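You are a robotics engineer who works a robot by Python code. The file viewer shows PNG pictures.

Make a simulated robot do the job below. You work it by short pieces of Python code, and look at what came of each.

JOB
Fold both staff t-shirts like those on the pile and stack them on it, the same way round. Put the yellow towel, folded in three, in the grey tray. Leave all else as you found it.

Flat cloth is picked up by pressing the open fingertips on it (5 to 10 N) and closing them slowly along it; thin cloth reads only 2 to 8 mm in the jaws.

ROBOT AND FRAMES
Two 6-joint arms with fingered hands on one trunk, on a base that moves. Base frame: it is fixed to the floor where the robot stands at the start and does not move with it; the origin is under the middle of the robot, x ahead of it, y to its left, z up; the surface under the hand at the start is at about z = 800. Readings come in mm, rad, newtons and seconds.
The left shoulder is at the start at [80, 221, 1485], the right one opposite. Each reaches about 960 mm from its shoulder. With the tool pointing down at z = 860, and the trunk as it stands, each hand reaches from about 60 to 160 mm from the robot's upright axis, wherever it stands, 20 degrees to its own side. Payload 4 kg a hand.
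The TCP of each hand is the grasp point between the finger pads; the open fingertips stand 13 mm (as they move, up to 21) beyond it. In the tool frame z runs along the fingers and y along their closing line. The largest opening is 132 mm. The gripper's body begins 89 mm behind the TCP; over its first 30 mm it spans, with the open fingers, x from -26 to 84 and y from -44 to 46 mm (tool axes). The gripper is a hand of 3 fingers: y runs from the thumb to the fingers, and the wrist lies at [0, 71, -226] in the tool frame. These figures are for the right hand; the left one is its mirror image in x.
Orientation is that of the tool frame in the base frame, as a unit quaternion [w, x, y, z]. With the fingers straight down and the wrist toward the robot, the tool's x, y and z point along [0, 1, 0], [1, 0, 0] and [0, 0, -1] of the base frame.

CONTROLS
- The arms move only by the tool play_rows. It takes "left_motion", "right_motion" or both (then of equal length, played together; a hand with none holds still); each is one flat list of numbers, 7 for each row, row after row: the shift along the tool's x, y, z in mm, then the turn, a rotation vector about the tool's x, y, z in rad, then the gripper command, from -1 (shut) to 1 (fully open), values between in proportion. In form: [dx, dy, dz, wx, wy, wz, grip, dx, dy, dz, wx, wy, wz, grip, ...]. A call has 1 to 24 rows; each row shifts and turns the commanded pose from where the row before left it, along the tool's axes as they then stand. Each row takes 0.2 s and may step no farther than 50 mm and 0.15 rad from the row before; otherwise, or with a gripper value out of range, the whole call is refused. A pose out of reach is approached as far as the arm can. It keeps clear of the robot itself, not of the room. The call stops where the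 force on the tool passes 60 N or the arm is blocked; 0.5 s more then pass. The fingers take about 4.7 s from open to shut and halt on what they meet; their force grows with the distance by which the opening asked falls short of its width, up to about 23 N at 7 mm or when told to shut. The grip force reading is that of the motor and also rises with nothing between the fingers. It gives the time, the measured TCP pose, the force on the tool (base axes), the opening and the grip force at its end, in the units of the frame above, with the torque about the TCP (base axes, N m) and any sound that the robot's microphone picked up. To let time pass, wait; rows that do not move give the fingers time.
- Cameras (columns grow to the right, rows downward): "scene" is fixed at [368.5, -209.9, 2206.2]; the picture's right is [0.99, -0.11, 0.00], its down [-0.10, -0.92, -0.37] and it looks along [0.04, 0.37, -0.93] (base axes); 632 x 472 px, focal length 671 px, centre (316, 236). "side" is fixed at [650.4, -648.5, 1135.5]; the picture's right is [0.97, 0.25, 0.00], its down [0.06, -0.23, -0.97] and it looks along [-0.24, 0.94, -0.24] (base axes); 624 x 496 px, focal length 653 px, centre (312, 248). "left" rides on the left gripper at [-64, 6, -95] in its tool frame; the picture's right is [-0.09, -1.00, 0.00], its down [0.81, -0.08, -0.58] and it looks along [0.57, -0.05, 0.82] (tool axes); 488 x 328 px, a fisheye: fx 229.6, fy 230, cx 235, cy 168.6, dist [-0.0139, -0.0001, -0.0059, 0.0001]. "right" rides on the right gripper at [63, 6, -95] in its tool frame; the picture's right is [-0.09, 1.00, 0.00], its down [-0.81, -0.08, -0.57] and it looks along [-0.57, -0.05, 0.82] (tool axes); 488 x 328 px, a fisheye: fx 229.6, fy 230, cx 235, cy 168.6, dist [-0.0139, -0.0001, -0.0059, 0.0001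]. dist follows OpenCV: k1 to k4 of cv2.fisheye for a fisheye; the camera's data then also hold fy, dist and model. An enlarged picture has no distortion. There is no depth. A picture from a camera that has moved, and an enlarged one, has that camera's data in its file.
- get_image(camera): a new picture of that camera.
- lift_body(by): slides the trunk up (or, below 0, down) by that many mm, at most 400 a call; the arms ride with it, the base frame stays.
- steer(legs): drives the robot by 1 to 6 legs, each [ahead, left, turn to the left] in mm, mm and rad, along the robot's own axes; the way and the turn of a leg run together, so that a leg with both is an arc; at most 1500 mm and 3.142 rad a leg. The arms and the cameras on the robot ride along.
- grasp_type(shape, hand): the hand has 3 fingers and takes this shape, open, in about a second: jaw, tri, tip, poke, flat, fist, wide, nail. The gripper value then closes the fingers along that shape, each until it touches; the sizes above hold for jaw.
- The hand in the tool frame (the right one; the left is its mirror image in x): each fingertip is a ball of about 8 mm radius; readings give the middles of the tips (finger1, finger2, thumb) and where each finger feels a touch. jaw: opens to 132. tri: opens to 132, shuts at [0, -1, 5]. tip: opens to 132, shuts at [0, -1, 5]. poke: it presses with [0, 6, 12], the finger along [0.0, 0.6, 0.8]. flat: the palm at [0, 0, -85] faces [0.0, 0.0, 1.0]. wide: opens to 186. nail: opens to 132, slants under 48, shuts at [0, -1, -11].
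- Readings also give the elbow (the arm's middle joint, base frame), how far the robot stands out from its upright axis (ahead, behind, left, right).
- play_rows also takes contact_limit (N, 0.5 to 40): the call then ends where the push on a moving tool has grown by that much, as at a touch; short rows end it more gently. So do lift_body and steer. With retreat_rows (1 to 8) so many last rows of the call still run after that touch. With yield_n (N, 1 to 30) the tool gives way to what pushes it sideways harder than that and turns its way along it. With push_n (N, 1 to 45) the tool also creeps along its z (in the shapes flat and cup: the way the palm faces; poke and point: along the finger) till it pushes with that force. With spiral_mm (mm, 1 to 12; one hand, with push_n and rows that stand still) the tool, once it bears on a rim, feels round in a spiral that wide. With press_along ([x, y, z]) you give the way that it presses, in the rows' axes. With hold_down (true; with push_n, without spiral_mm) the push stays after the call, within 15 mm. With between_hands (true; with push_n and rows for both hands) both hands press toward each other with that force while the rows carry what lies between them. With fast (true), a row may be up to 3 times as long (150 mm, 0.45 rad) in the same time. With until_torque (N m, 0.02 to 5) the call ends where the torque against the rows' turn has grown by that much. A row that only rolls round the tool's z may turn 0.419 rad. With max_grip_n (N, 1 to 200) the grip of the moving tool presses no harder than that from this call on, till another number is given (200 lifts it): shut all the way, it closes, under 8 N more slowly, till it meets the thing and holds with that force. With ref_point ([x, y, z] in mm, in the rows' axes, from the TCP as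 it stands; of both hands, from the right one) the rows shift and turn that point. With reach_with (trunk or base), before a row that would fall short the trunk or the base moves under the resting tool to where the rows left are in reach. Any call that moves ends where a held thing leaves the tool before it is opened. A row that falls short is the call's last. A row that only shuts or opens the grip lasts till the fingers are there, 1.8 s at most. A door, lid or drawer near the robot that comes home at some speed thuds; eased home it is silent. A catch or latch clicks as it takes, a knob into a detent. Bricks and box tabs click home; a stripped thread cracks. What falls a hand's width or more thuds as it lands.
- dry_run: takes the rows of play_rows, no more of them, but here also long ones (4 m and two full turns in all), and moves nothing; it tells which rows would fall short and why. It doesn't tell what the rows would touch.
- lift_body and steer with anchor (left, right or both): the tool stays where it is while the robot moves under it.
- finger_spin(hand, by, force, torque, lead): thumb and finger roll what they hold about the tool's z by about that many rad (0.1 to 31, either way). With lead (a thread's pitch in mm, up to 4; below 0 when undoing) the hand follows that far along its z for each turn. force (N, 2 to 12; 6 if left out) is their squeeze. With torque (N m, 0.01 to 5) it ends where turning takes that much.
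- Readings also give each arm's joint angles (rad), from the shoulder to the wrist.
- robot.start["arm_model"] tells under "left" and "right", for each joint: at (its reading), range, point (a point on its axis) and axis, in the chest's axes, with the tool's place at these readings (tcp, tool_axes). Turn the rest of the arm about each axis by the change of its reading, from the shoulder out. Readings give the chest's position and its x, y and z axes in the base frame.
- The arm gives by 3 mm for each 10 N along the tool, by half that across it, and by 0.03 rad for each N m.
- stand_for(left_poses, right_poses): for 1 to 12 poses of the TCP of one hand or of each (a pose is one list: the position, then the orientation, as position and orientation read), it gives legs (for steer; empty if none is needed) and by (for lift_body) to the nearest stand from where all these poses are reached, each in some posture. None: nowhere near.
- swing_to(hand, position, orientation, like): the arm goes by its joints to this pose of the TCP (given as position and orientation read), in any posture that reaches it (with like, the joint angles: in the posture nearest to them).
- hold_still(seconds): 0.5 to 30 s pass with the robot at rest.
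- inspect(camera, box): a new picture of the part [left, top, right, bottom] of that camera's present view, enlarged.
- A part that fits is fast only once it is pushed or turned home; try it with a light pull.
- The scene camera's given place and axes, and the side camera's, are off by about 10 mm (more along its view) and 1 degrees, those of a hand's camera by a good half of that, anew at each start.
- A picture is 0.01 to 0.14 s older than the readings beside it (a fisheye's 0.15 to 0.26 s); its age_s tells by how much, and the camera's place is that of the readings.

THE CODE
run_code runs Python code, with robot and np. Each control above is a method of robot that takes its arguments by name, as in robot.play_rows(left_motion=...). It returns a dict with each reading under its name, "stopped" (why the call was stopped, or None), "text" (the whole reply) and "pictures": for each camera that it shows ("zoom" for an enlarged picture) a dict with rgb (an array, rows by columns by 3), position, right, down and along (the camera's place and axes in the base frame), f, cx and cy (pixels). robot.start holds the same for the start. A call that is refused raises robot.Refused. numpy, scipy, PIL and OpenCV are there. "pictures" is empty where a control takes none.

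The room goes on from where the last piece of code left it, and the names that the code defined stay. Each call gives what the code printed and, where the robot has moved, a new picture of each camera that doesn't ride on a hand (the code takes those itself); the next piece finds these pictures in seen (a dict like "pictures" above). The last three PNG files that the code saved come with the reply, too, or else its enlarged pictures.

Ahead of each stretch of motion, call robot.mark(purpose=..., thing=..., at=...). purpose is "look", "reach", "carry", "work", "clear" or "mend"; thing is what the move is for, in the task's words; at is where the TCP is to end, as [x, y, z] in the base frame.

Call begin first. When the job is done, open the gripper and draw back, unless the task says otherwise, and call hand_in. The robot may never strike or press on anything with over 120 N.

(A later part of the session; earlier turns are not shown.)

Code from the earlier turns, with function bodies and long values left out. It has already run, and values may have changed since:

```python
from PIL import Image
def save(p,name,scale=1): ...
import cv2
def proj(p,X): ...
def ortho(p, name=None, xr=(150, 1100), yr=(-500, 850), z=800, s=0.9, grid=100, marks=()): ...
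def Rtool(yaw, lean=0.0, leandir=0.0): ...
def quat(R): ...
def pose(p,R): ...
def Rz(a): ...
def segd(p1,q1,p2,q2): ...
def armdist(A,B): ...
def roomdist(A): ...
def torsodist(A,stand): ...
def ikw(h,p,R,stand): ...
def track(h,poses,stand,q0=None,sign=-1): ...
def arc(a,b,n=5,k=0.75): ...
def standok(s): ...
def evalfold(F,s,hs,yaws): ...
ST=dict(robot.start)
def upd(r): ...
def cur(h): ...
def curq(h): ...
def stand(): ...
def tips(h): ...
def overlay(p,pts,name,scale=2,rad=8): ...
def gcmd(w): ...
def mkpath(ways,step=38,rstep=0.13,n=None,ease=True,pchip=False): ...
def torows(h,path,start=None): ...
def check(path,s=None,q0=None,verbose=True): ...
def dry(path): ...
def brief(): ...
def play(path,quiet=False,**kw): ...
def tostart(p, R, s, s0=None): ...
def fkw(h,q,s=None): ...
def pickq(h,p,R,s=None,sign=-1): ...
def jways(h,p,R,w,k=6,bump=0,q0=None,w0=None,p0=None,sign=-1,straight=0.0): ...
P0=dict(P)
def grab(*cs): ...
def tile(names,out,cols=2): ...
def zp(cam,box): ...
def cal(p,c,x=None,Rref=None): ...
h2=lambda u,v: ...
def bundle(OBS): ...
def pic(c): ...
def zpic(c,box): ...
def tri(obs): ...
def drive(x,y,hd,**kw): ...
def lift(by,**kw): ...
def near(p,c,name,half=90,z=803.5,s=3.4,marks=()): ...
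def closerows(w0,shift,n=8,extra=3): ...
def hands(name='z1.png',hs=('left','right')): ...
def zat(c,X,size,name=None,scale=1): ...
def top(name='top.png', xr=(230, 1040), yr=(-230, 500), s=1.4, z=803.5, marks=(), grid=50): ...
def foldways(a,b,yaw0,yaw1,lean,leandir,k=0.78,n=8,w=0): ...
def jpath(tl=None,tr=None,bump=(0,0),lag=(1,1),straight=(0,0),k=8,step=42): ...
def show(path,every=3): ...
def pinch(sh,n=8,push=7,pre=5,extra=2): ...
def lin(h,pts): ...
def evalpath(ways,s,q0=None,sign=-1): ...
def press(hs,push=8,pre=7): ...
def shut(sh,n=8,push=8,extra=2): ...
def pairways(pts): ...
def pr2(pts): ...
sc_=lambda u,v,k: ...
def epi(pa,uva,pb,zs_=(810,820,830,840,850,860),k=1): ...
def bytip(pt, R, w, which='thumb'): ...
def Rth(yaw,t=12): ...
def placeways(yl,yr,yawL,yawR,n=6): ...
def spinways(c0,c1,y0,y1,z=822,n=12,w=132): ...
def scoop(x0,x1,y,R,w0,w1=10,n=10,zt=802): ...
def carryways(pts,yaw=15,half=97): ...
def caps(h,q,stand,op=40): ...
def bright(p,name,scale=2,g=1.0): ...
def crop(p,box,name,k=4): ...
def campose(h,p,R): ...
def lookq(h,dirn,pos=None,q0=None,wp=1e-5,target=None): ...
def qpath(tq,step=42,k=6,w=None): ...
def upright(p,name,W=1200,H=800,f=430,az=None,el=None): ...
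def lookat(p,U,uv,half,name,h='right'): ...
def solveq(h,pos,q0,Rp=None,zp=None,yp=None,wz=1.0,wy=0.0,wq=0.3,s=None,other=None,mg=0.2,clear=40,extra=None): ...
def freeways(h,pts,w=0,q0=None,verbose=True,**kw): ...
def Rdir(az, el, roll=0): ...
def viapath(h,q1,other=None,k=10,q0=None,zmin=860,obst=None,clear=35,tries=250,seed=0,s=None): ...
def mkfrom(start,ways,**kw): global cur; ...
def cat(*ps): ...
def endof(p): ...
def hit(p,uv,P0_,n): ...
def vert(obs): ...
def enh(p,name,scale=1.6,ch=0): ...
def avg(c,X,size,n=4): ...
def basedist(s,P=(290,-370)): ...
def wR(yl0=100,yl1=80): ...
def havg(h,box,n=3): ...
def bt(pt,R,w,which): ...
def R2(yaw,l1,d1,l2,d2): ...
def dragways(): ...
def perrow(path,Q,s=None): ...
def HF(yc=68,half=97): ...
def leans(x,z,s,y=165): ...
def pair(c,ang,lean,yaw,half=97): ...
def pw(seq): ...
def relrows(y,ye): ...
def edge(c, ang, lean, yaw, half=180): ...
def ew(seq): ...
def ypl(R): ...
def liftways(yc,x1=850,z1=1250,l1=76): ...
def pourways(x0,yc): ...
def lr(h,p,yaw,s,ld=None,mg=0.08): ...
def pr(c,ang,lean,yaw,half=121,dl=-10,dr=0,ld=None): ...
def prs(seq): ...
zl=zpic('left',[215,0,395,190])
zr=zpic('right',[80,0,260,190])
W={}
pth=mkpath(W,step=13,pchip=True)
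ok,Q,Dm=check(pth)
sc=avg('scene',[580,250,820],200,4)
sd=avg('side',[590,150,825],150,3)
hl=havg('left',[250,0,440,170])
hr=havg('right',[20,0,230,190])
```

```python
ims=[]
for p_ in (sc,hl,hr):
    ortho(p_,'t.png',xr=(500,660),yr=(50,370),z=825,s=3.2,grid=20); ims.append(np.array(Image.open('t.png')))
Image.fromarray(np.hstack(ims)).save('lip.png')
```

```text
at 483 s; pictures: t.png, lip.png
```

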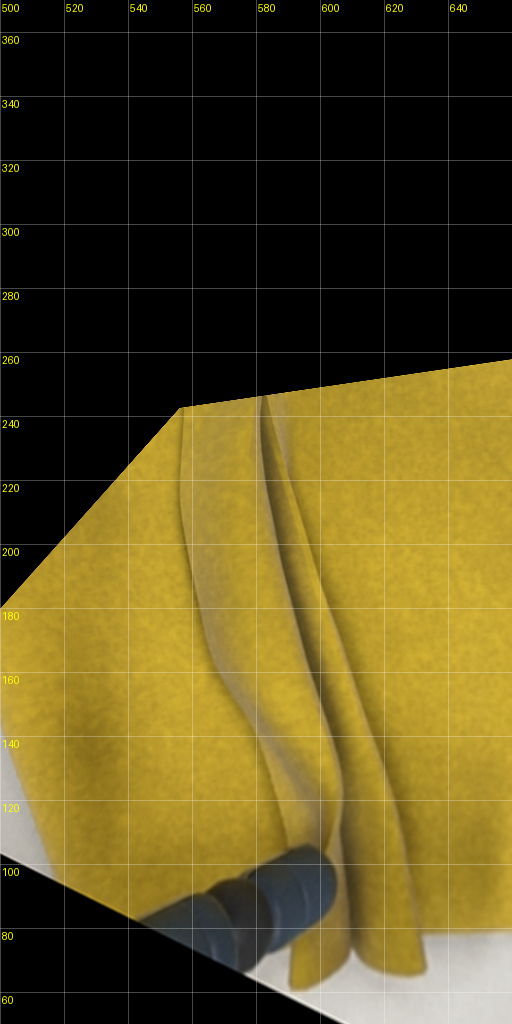

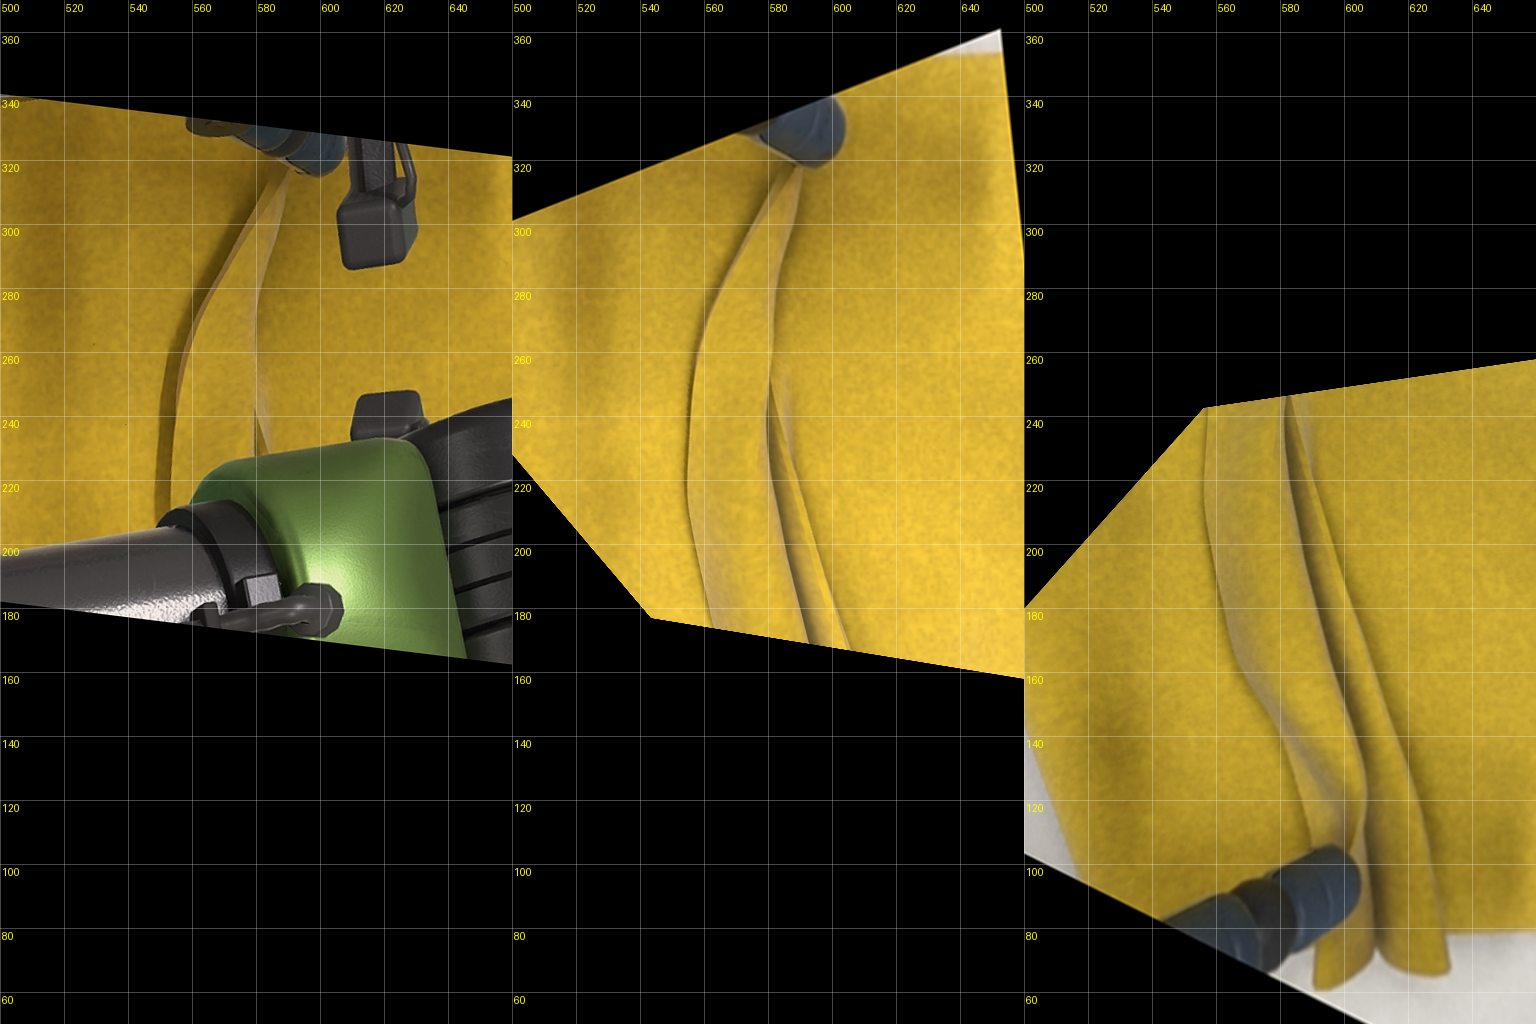

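```python
def hmap(pa,pb,xr,yr,zs,s=2.5,win=4.0):
    best=None
    def prep(p,z):
        g=ortho(p,None,xr,yr,z,s)[...,1].astype(np.float32); m=g>8
        a=cv2.GaussianBlur(g,(0,0),0.5*s)-cv2.GaussianBlur(g,(0,0),2.0*s); return np.clip(a,-3,3)*cv2.erode(m.astype(np.uint8),np.ones((13,13)))
    C=[]
    for z in zs:
        a,b=prep(pa,z),prep(pb,z); G=lambda v:cv2.GaussianBlur(v,(0,0),sigmaX=win*s*0.6,sigmaY=win*s*1.3)
        C.append(G(a*b)/np.sqrt(G(a*a)*G(b*b)+1e-4))
    C=np.array(C); return np.array(zs)[C.argmax(0)],C.max(0)
xr=(530,630); yr=(150,250)
Z,Cc=hmap(hl,hr,xr,yr,np.arange(800,856,1.0))
np.set_printoptions(linewidth=220)
xs=np.arange(536,626,4)
print('   ',xs)
for y in (235,225,215,205,195,185):
    i=int((yr[1]-y)*2.5); print(y,np.array([int(Z[i,int((x-xr[0])*2.5)]) if Cc[i,int((x-xr[0])*2.5)]>0.45 else 0 for x in xs]))
# lip edge from the side silhouette and the right hand camera
edge_side=[(346,310),(352,380),(375,440),(430,500),(480,560),(497,610),(470,685)]
cv_=np.array([(556,240),(556,215),(560,190),(566,163),(580,141),(586,120),(590,104),(590,62)],float)
tt=np.linspace(0,len(cv_)-1,400); cx_=np.interp(tt,range(len(cv_)),cv_[:,0]); cy_=np.interp(tt,range(len(cv_)),cv_[:,1])
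for uv in edge_side:
    out=[]
    for x,y in zip(cx_,cy_):
        X,er=tri([(sd,np.array(uv)/1.7),(hr,proj(hr,np.array([x,y,825.])))]); out.append((er[0],X))
    out=[o for o in out if 808<o[1][2]<860]; out.sort(key=lambda o:o[0]); print(uv,out[0][0],np.round(out[0][1]))
```

```text
[536 540 544 548 552 556 560 564 568 572 576 580 584 588 592 596 600 604 608 612 616 620 624]
235 [  0   0 802 809 810 813   0   0   0 801 820 800   0   0   0   0   0   0   0   0   0   0   0]
225 [  0   0 803 809 810 812   0   0   0 808 819   0   0   0   0   0   0   0   0   0   0   0   0]
215 [812   0 801 804 807 814   0   0   0 817 817 832 855   0 844 845 828   0   0   0   0   0   0]
205 [812   0 800 812 822 838 846   0   0   0   0 830 854 855 847 846 845   0   0   0   0   0   0]
195 [812 812 812 812 823 831 846 846   0   0   0 831 844 854 854 846 845   0   0   0   0   0   0]
185 [812 811 811 812 812 823 832 836   0   0   0 809 832 842 847 844 843   0   0   0   0   0   0]
(346, 310) 0.0 [557. 202. 820.]
(352, 380) 0.0 [561. 177. 819.]
(375, 440) 0.1 [567. 158. 817.]
(430, 500) 0.0 [577. 141. 815.]
(480, 560) 0.0 [587. 112. 819.]
(497, 610) 0.6 [590. 101. 817.]
(470, 685) 0.0 [588.  87. 812.]
at 483 s; pictures: none, as the robot has not moved
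```

```python
s=stand()
def minlean(h,p,yaw,s,mg=0.1,ld=None):
    for l in range(-16,70,1):
        so=[a for a in ikw(h,p,Rtool(yaw,l,yaw if ld is None else ld),s) if a[0][4]<0 and a[1]>mg and a[0][2]>0.3+mg]
        if so: return l
for x in (300,340,380,420,460,500,540,580):
    print(x,x-47,[minlean('right',[x,100,823],yw,s) for yw in (0,20)],[minlean('left',[x,315,823],yw,s) for yw in (0,10)])
ims=[]
for c_ in ('scene','side'):
    save(P0[c_],c_+'0.png',1.5)
```

```text
300 253 [0, 3] [-1, -5]
340 293 [2, 4] [0, -3]
380 333 [2, 4] [1, -2]
420 373 [1, 3] [0, -4]
460 413 [-14, -13] [-13, -14]
500 453 [-7, -6] [-6, -7]
540 493 [0, 1] [1, 1]
580 533 [8, 9] [9, 9]
at 483 s; pictures: scene0.png, side0.png
```

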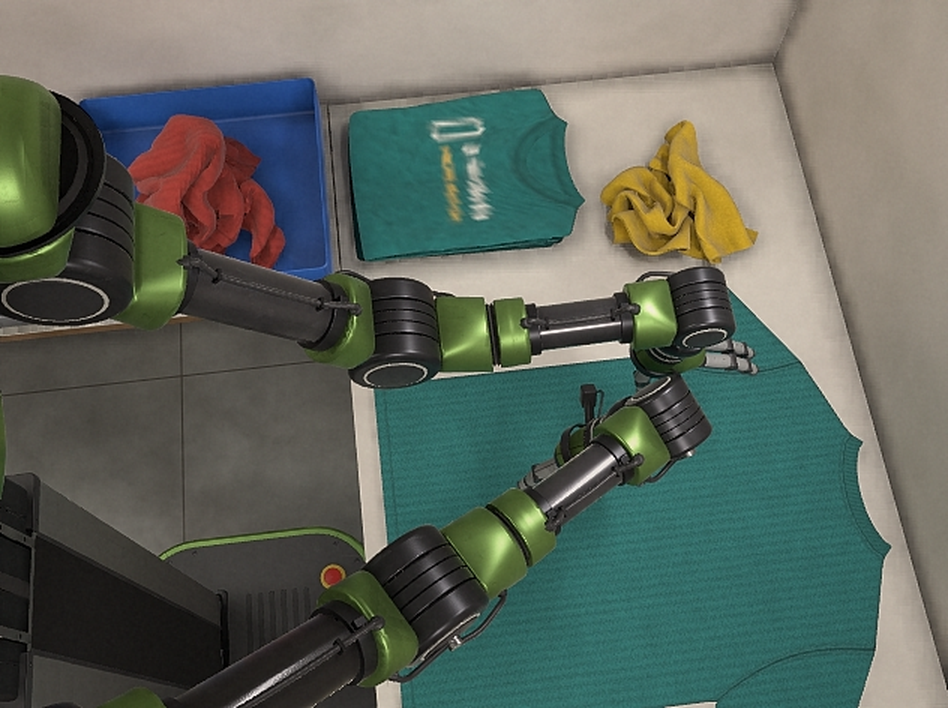

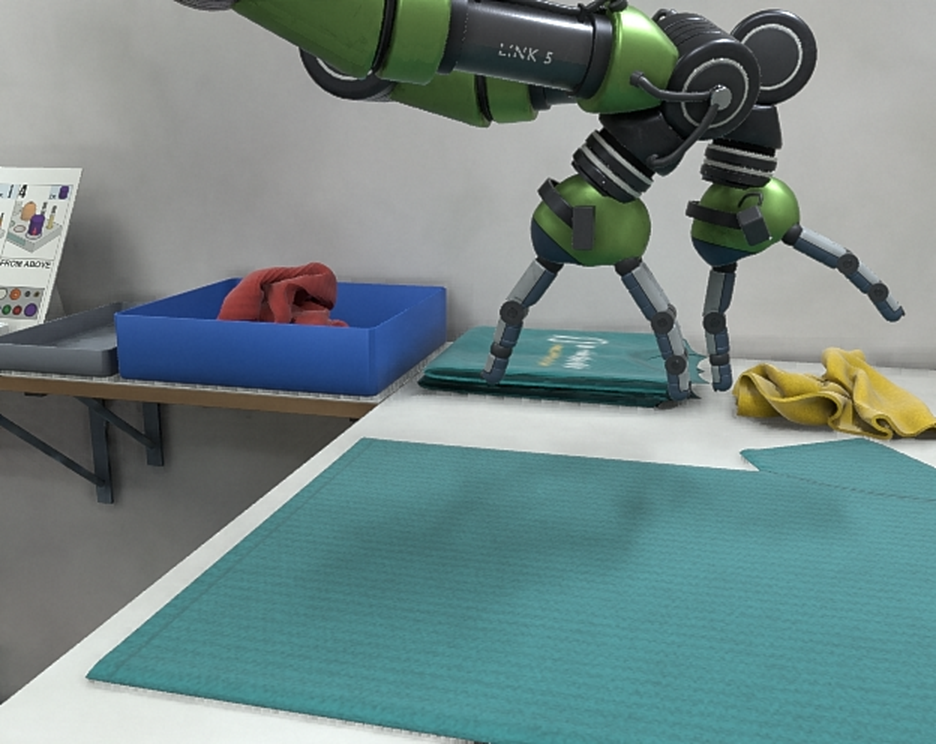

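```python
def bf(pt,yaw,lean,w): return bytip(pt,Rtool(yaw,lean,yaw),w,'f')
W={'right':[bf((655,112,894),3,26,64),bf((592,110,876),10,21,50),bf((545,108,846),17,11,38),bf((534,107,823),20,4,34)],
   'left':[bf((642,316,892),2,26,64),bf((562,310,872),6,20,50),bf((495,301,845),10,10,38),bf((478,297,823),12,4,34)]}
pth=mkpath(W,step=24); ok,Q,Dm=check(pth)
# later drag, for reach
st={h:W[h][-1] for h in W}
for sx in (47,-20,-80):
    s2=(sx,220.7,0,1565.5); off=sx-47
    r=evalpath({'right':[bf((473+off,117,810),0,4,34),bf((290,117,810),0,4,34),bf((264,117,810),0,40,40)],'left':[bf((469+off,314,810),0,4,34),bf((290,314,810),0,4,34),bf((264,314,810),0,40,40)]},s2)
    print(sx,None if r is None else (round(r[0],2),np.round(r[1])))
```

```text
left rows 10 margin 0.19 jump 0.12 bad [] q [-0.34  0.14  1.14  0.33 -1.82  0.55]
right rows 10 margin 0.16 jump 0.13 bad [] q [-0.27  0.3   0.92 -0.05 -1.84 -0.09]
clear arm/room/torso [ 31. 117. 184.] at [9 9 7]
47 (np.float64(0.16), array([26., 57., 89.]))
-20 (np.float64(0.16), array([ 26.,  57., 136.]))
-80 (np.float64(0.15), array([ 26.,  57., 141.]))
at 483 s; pictures: none, as the robot has not moved
```

```python
robot.mark(purpose='mend',thing='yellow towel',at=[float(v) for v in bf((473,117,810),1,4,34)[0]])
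play(pth,quiet=True)
press(['left','right'],4,7)
print({h:np.round(tips(h)).tolist() for h in ('left','right')})
zat('side',[540,80,830],300,'z2.png',1.7);
hands('z1.png')
```

```text
touch {'left': ([813.4, 814.8, 812.1], -0.4), 'right': ([811.2, 811.2, 809.3], -0.3)}
{'left': [[481.0, 285.0, 821.0], [475.0, 309.0, 823.0], [428.0, 287.0, 820.0]], 'right': [[531.0, 118.0, 819.0], [540.0, 96.0, 819.0], [488.0, 89.0, 817.0]]}
at 487 s; pictures: scene, side, z2.png, z1.png
```

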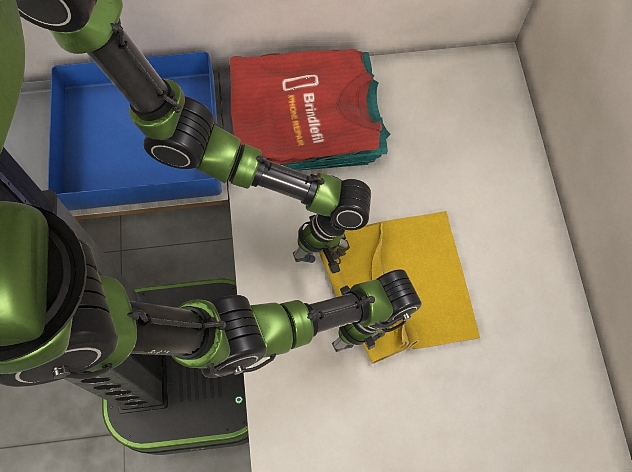

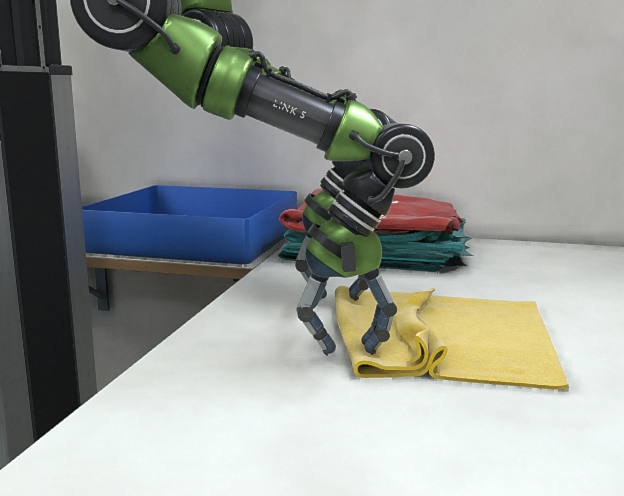

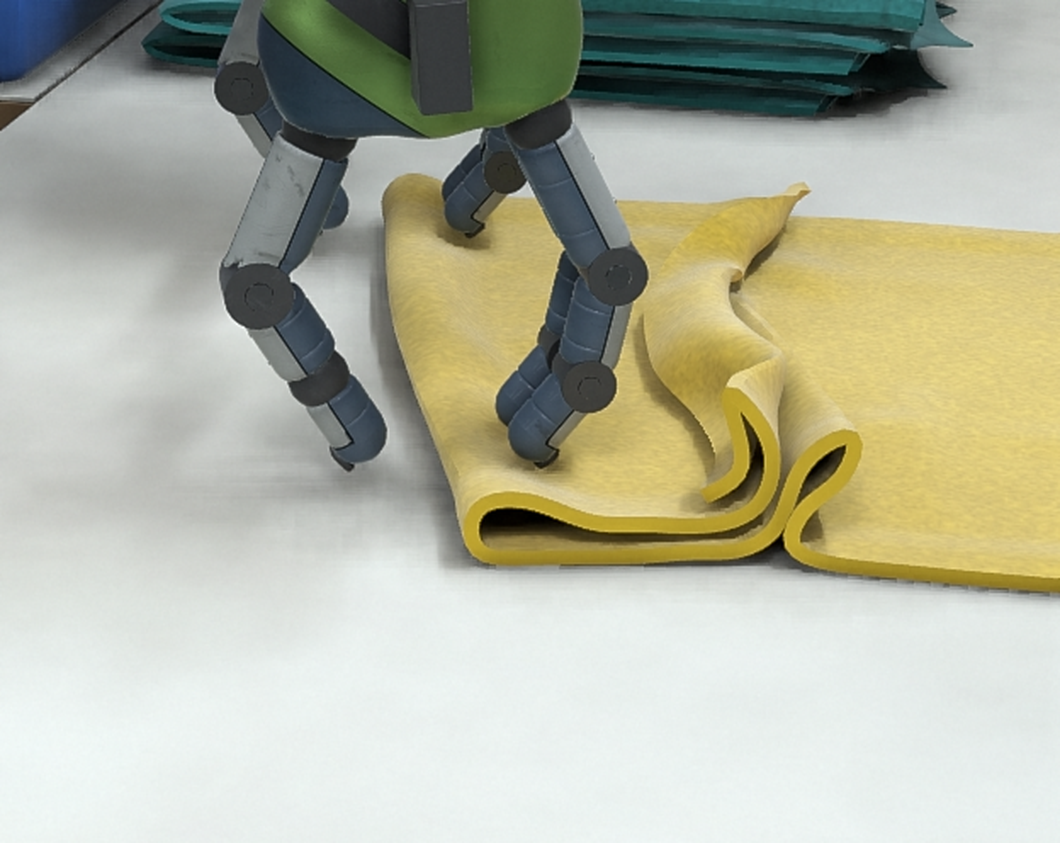

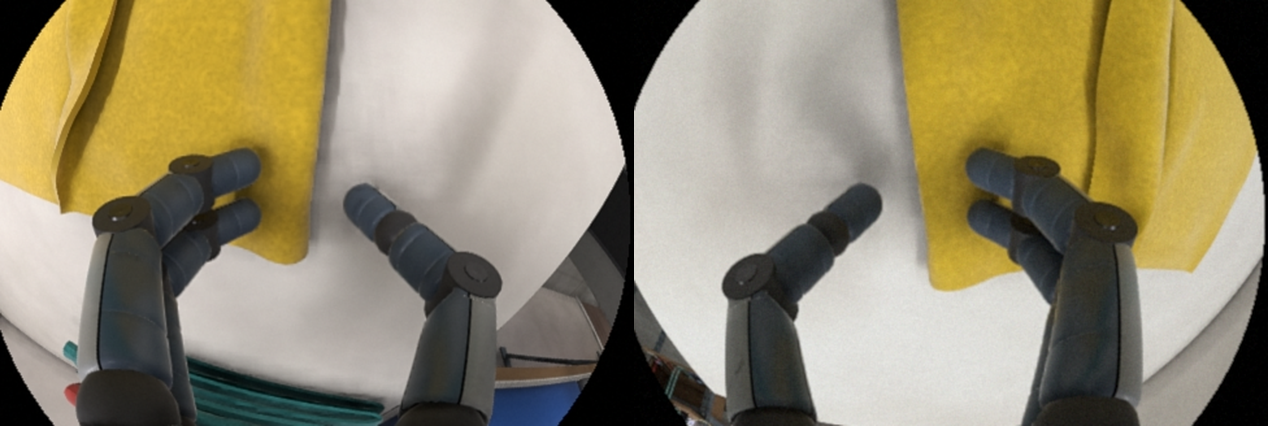

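```python
press(['left','right'],4,5)
zf={h:tips(h)[:2,2].mean()-8 for h in ('left','right')}; print(zf)
W={'right':[bf((503,112,zf['right']),11,4,34),bf((466,117,zf['right']),3,4,34),bf((380,117,zf['right']),1,4.5,34),bf((288,117,zf['right']),0,4.5,34)],
   'left':[bf((474,305,zf['left']),7,4,34),bf((464,313,zf['left']),2,4,34),bf((380,314,zf['left']),1,4.5,34),bf((288,314,zf['left']),0,4.5,34)]}
pth=mkpath(W,step=15,pchip=True); ok,Q,Dm=check(pth)
if ok and min(ST['left_force'][2],ST['right_force'][2])>1.5:
    robot.mark(purpose='mend',thing='yellow towel',at=[float(v) for v in W['right'][-1][0]])
    play(pth,push_n=4)
    print({h:np.round(tips(h)).tolist() for h in ('left','right')})
top('top.png',xr=(200,700),yr=(20,420),s=2.0,z=812);
zat('side',[370,80,830],340,'z2.png',1.7);
hands('z1.png')
```

```text
touch {'left': ([807.2, 808.6, 805.9], 0.7), 'right': ([806.8, 805.8, 803.9], 2.0)}
{'left': np.float64(807.8868578092118), 'right': np.float64(806.3173655396974)}
left rows 19 margin 0.17 jump 0.05 bad [] q [-0.58 -0.32  1.55  0.34 -1.76  0.56]
right rows 19 margin 0.16 jump 0.07 bad [] q [-0.55 -0.33  1.55  0.31 -1.77  0.52]
clear arm/room/torso [ 25. 100. 131.] at [ 3 18 15]
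at 489 s; pictures: scene, side, top.png, z2.png, z1.png
```

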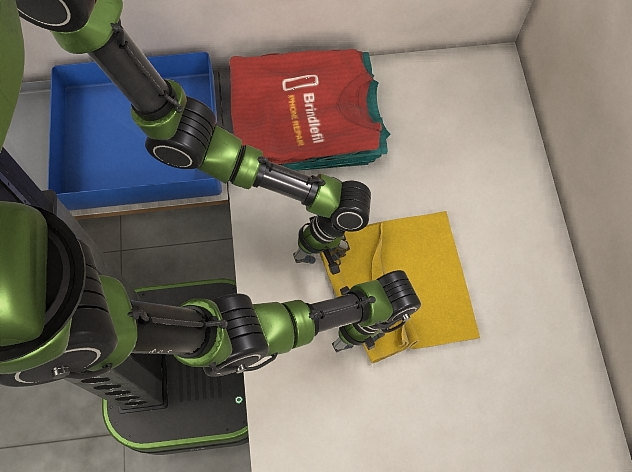

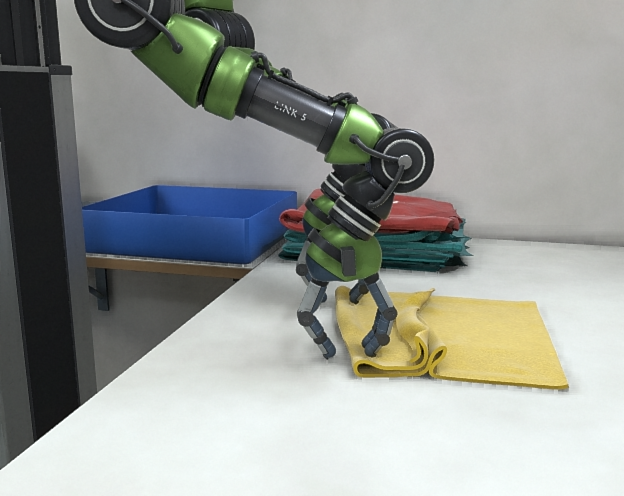

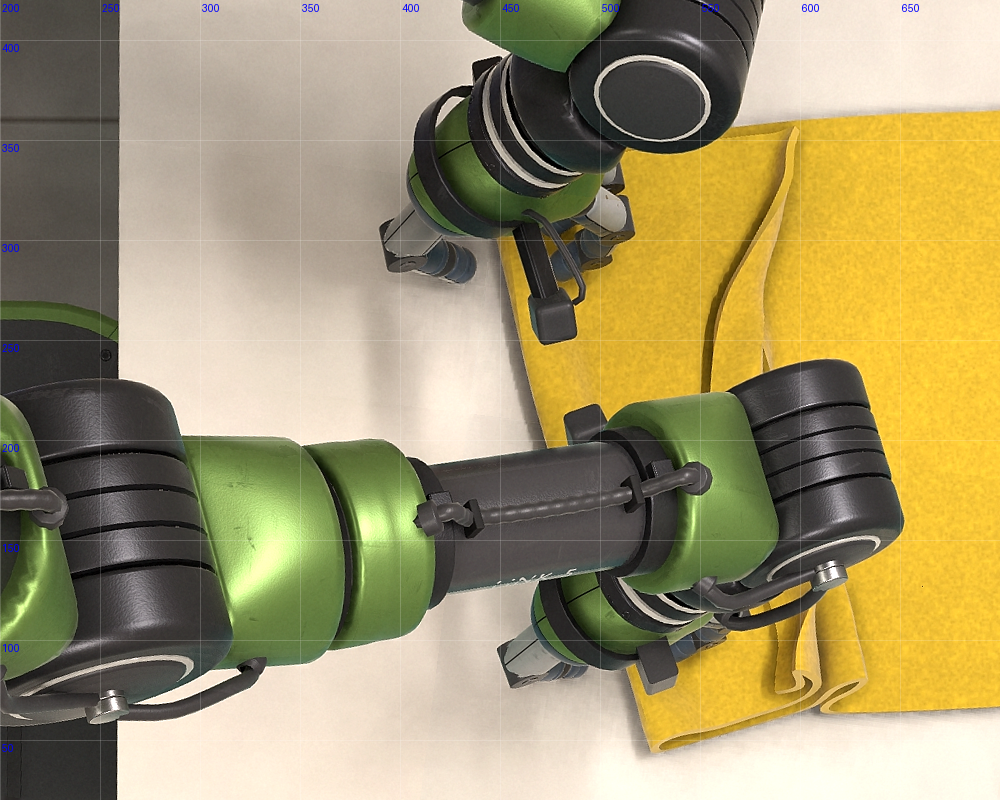

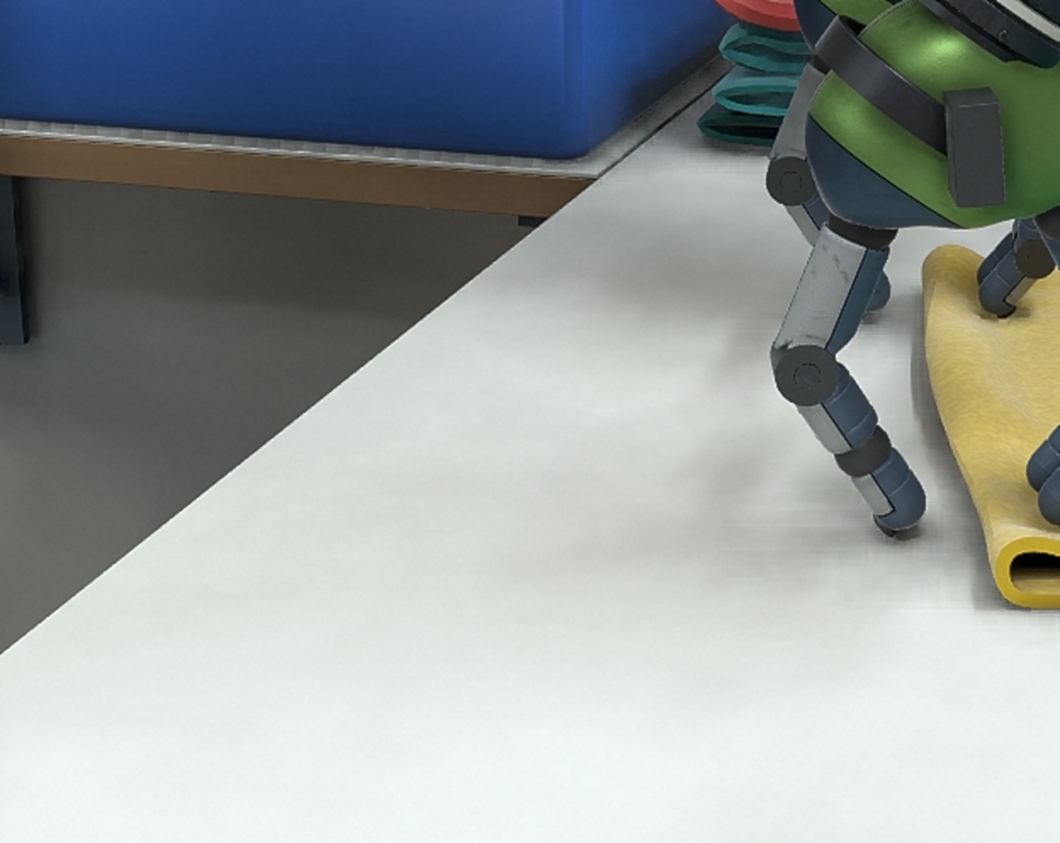

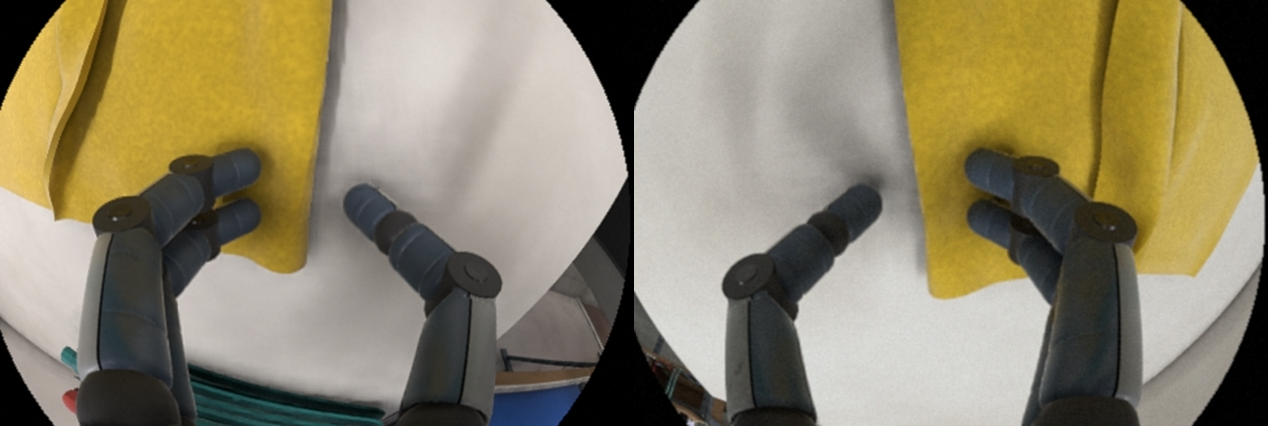

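```python
W={'right':[bf((503,112,zf['right']),11,2.5,34),bf((466,117,zf['right']),3,2.5,34),bf((380,117,zf['right']),1,4,34),bf((288,117,zf['right']),0,4,34)],
   'left':[bf((474,305,zf['left']-1),7,2.5,34),bf((464,313,zf['left']-1),2,2.5,34),bf((380,314,zf['left']-1),1,4,34),bf((288,314,zf['left']-1),0,4,34)]}
pth=mkpath(W,step=14,pchip=True); ok,Q,Dm=check(pth)
if ok:
    robot.mark(purpose='mend',thing='yellow towel',at=[float(v) for v in W['right'][-1][0]])
    play(pth,push_n=3.5)
    print({h:np.round(tips(h)).tolist() for h in ('left','right')})
top('top.png',xr=(200,700),yr=(20,420),s=2.0,z=812);
zat('side',[390,80,830],380,'z2.png',1.7);
hands('z1.png')
```

```text
left rows 20 margin 0.16 jump 0.05 bad [] q [-0.58 -0.31  1.54  0.34 -1.77  0.56]
right rows 20 margin 0.14 jump 0.07 bad [] q [-0.55 -0.32  1.55  0.32 -1.78  0.52]
clear arm/room/torso [ 25. 101. 131.] at [ 4 19 16]
left [264.0, 313.0, 816.9] F [3.1, 0.9, 7.1] w 33.2 gf 0.1 tipz [804.7 806.  803.4]
right [264.0, 117.4, 817.1] F [3.2, 0.6, 8.6] w 33.8 gf 0.0 tipz [805.9 804.7 802.7]
t 493.3 stand [ 4.6600e+01  2.2070e+02 -4.0000e-03  1.5656e+03] stopped None
{'left': [[289.0, 300.0, 813.0], [289.0, 325.0, 814.0], [238.0, 313.0, 811.0]], 'right': [[290.0, 129.0, 814.0], [290.0, 106.0, 813.0], [238.0, 117.0, 811.0]]}
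at 493 s; pictures: scene, side, top.png, z2.png, z1.png
```

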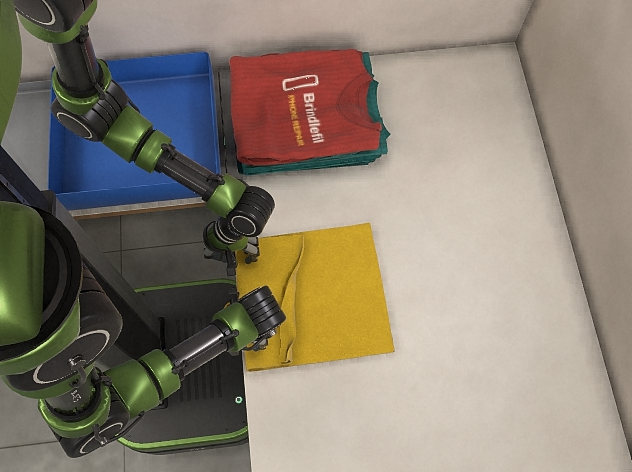

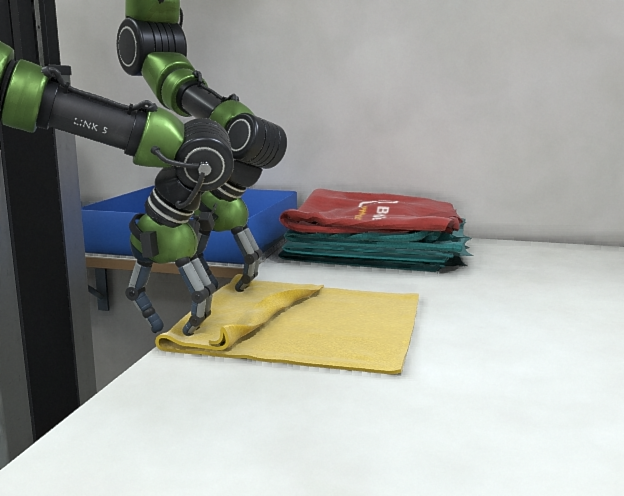

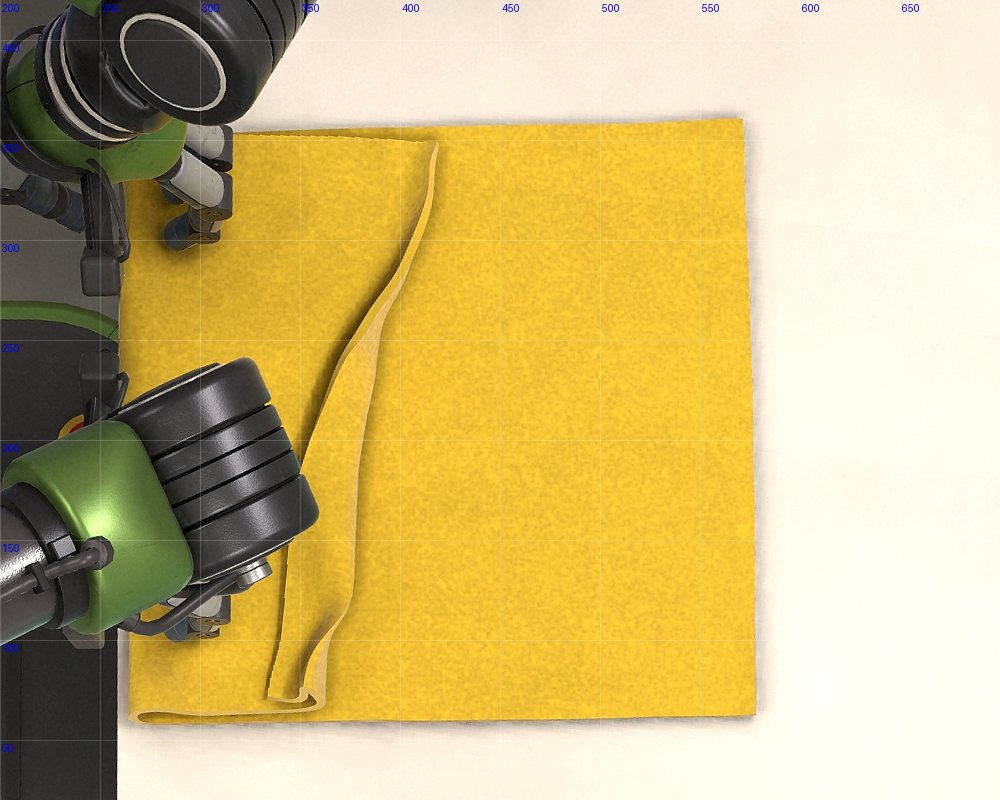

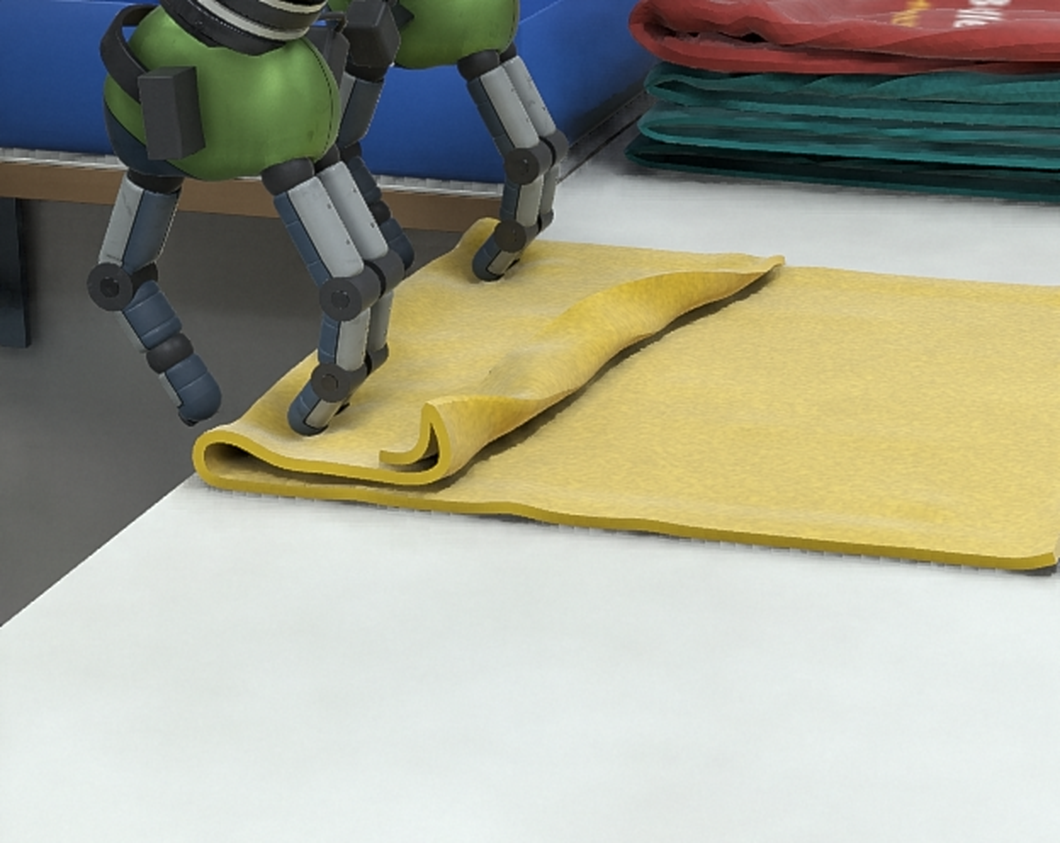

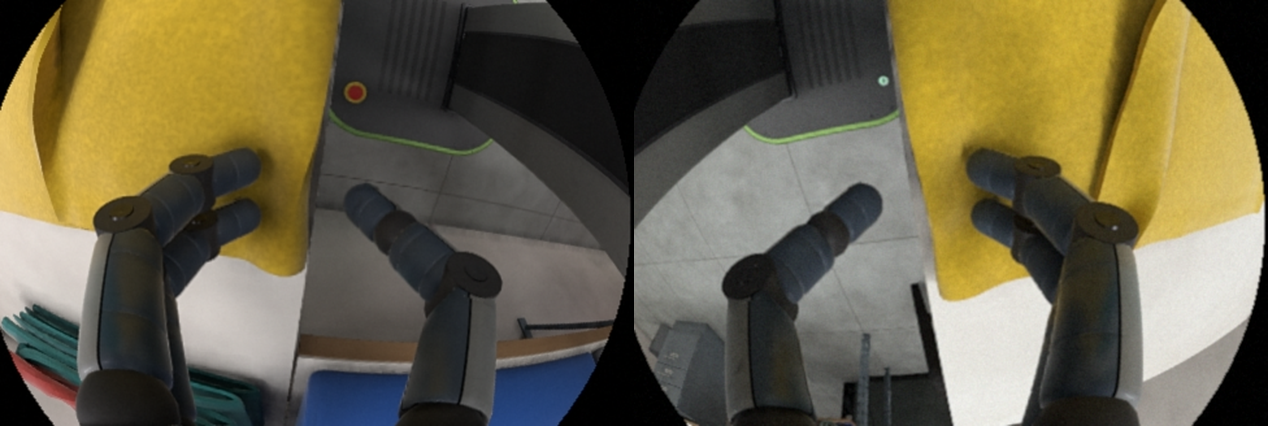

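```python
def bth(pt,yaw,lean,w): return bytip(pt,Rtool(yaw,lean,yaw),w,'thumb')
Wa={'right':[bf((289,117,818),0,9,42),bf((291,116,823),0,22,51),bf((294,115,820),0,35,58),bf((295,115,807.5),0,40,60)],
    'left':[bth((246,316,826),0,7,40),bth((300,324,842),-14,14,48),bth((368,332,840),-34,17,56),bth((393,326,824),-44,16,60)]}
pa=mkpath(Wa,step=24,rstep=0.11,pchip=True)
Wb={'left':[bth((397,300,815.5),-45,15,60),bth((398,240,815.5),-45,15,60),bth((399,170,815.5),-45,15,60),bth((401,110,815.5),-45,16,60),bth((403,72,816.5),-45,17,60),bth((406,46,824),-45,18,60),bth((404,44,850),-43,22,60)]}
pb=mkfrom({'left':Wa['left'][-1]},Wb,step=13,pchip=True) if False else None
def mk2(start,ways,**kw):
    # path from a future start pose
    global cur,torows
    return mkfrom(start,ways,**kw)
pb=mkfrom({'left':Wa['left'][-1]},Wb,step=13,pchip=True)
pp=cat(pa,pb); ok,Q,Dm=check(pp); print(perrow(pp,Q),len(pa['left']),len(pb['left']))
for p_,R_,w_ in pa['right']: print(np.round(p_+R_@[0,-(w_/2+9),4.3]),end=' ')
```

```text
left rows 36 margin 0.17 jump 0.14 bad [] q [-0.95  0.39  0.92  0.07 -1.62  0.19]
right rows 36 margin 0.26 jump 0.11 bad [] q [-1.18 -0.51  1.55  0.   -1.04  1.17]
clear arm/room/torso [ 28.  48. 115.] at [0 9 9]
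[28, 34, 47, 65, 83, 102, 121, 138, 147, 151, 149, 145, 141, 135, 127, 120, 113, 107, 102, 98, 95, 94, 88, 83, 79, 76, 75, 75, 77, 80, 84, 92, 98, 100, 102, 103] 10 26
[235. 117. 815.] [230. 117. 817.] [229. 117. 813.] [228. 116. 808.] [228. 116. 803.] [229. 115. 798.] [231. 115. 791.] [233. 115. 783.] [235. 115. 773.] [236. 115. 767.]
at 493 s; pictures: none, as the robot has not moved
```

```python
robot.mark(purpose='mend',thing='yellow towel',at=[float(v) for v in Wb['left'][-2][0]])
k=10+10
play({h:v[:k] for h,v in pp.items()})
print({h:np.round(tips(h)).tolist() for h in ('left','right')})
zat('side',[370,120,830],260,'z2.png',1.7);
hands('z1.png')
```

```text
left [423.1, 185.4, 832.5] F [-0.2, 0.7, -0.1] w 60.0 gf 0.0 tipz [828.7 829.1 811.3]
right [261.0, 114.5, 792.9] F [0.4, -2.4, 4.6] w 59.6 gf 0.1 tipz [804.2 804.6 756.9]
t 498.3 stand [ 4.6600e+01  2.2070e+02 -4.0000e-03  1.5655e+03] stopped None
{'left': [[441.0, 150.0, 837.0], [458.0, 168.0, 837.0], [397.0, 212.0, 819.0]], 'right': [[294.0, 127.0, 812.0], [293.0, 102.0, 813.0], [234.0, 114.0, 765.0]]}
at 498 s; pictures: scene, side, z2.png, z1.png
```

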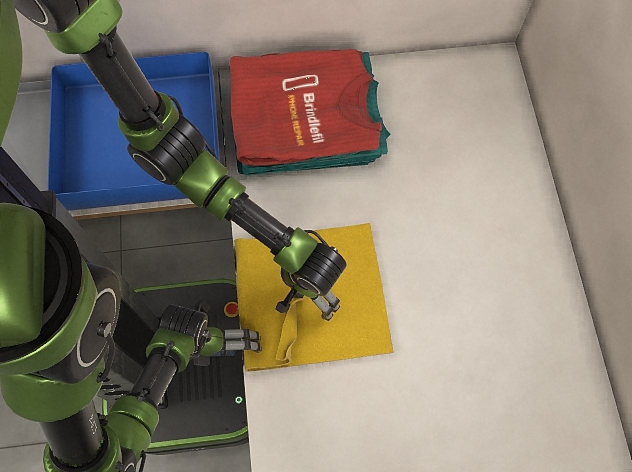

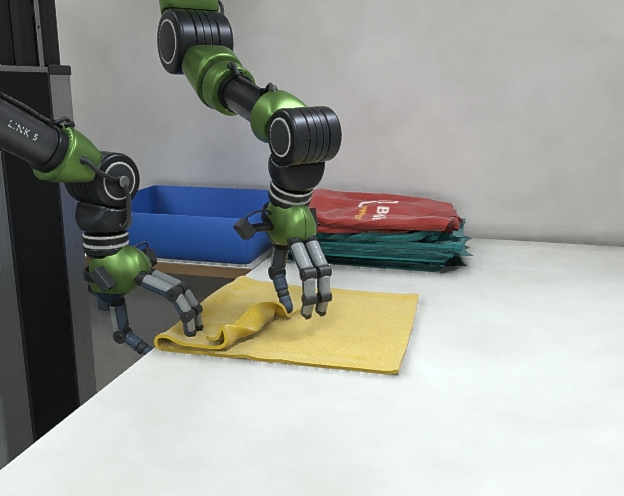

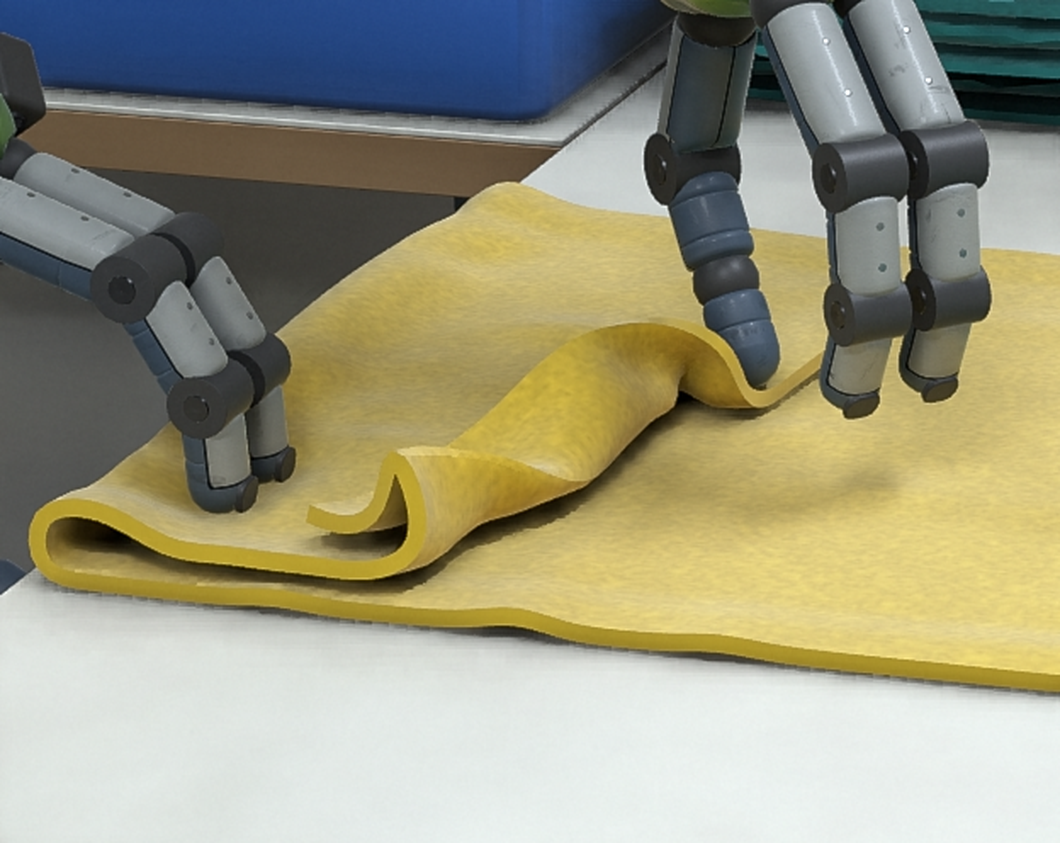

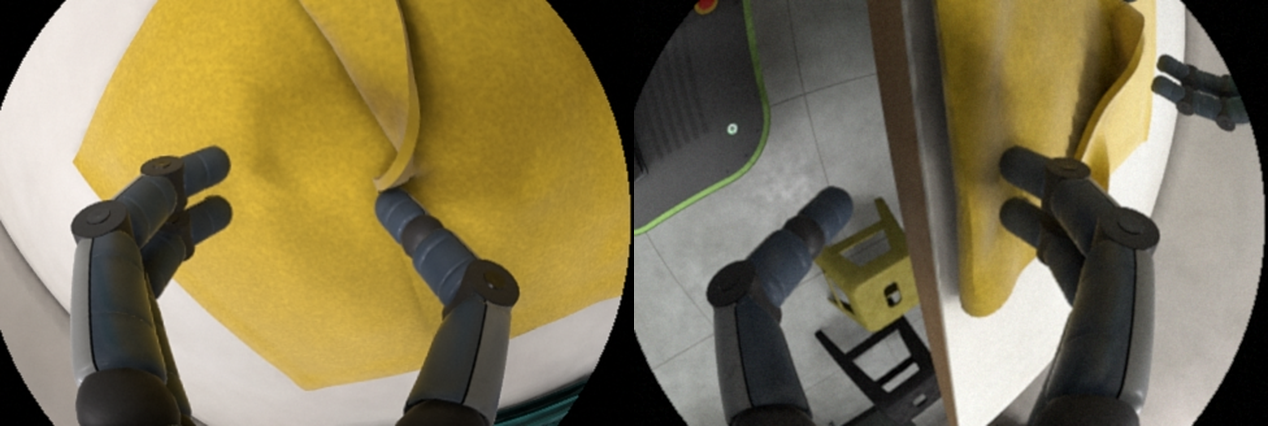

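```python
hl=havg('left',[200,0,400,260]); 
ortho(hl,'a.png',xr=(320,460),yr=(110,370),z=812,s=3.6,grid=20,marks=[tips('left')[2]])
sc=avg('scene',[380,200,815],380,4); ortho(sc,'b.png',xr=(320,460),yr=(110,370),z=812,s=3.6,grid=20)
Image.fromarray(np.hstack([np.array(Image.open(n)) for n in ('a.png','b.png')])).save('z1.png')
zat('side',[395,200,820],110,'z2.png',1.5);
import os
for n in ('a.png','b.png'): os.remove(n)
```

```text
at 498 s; pictures: z1.png, z2.png
```

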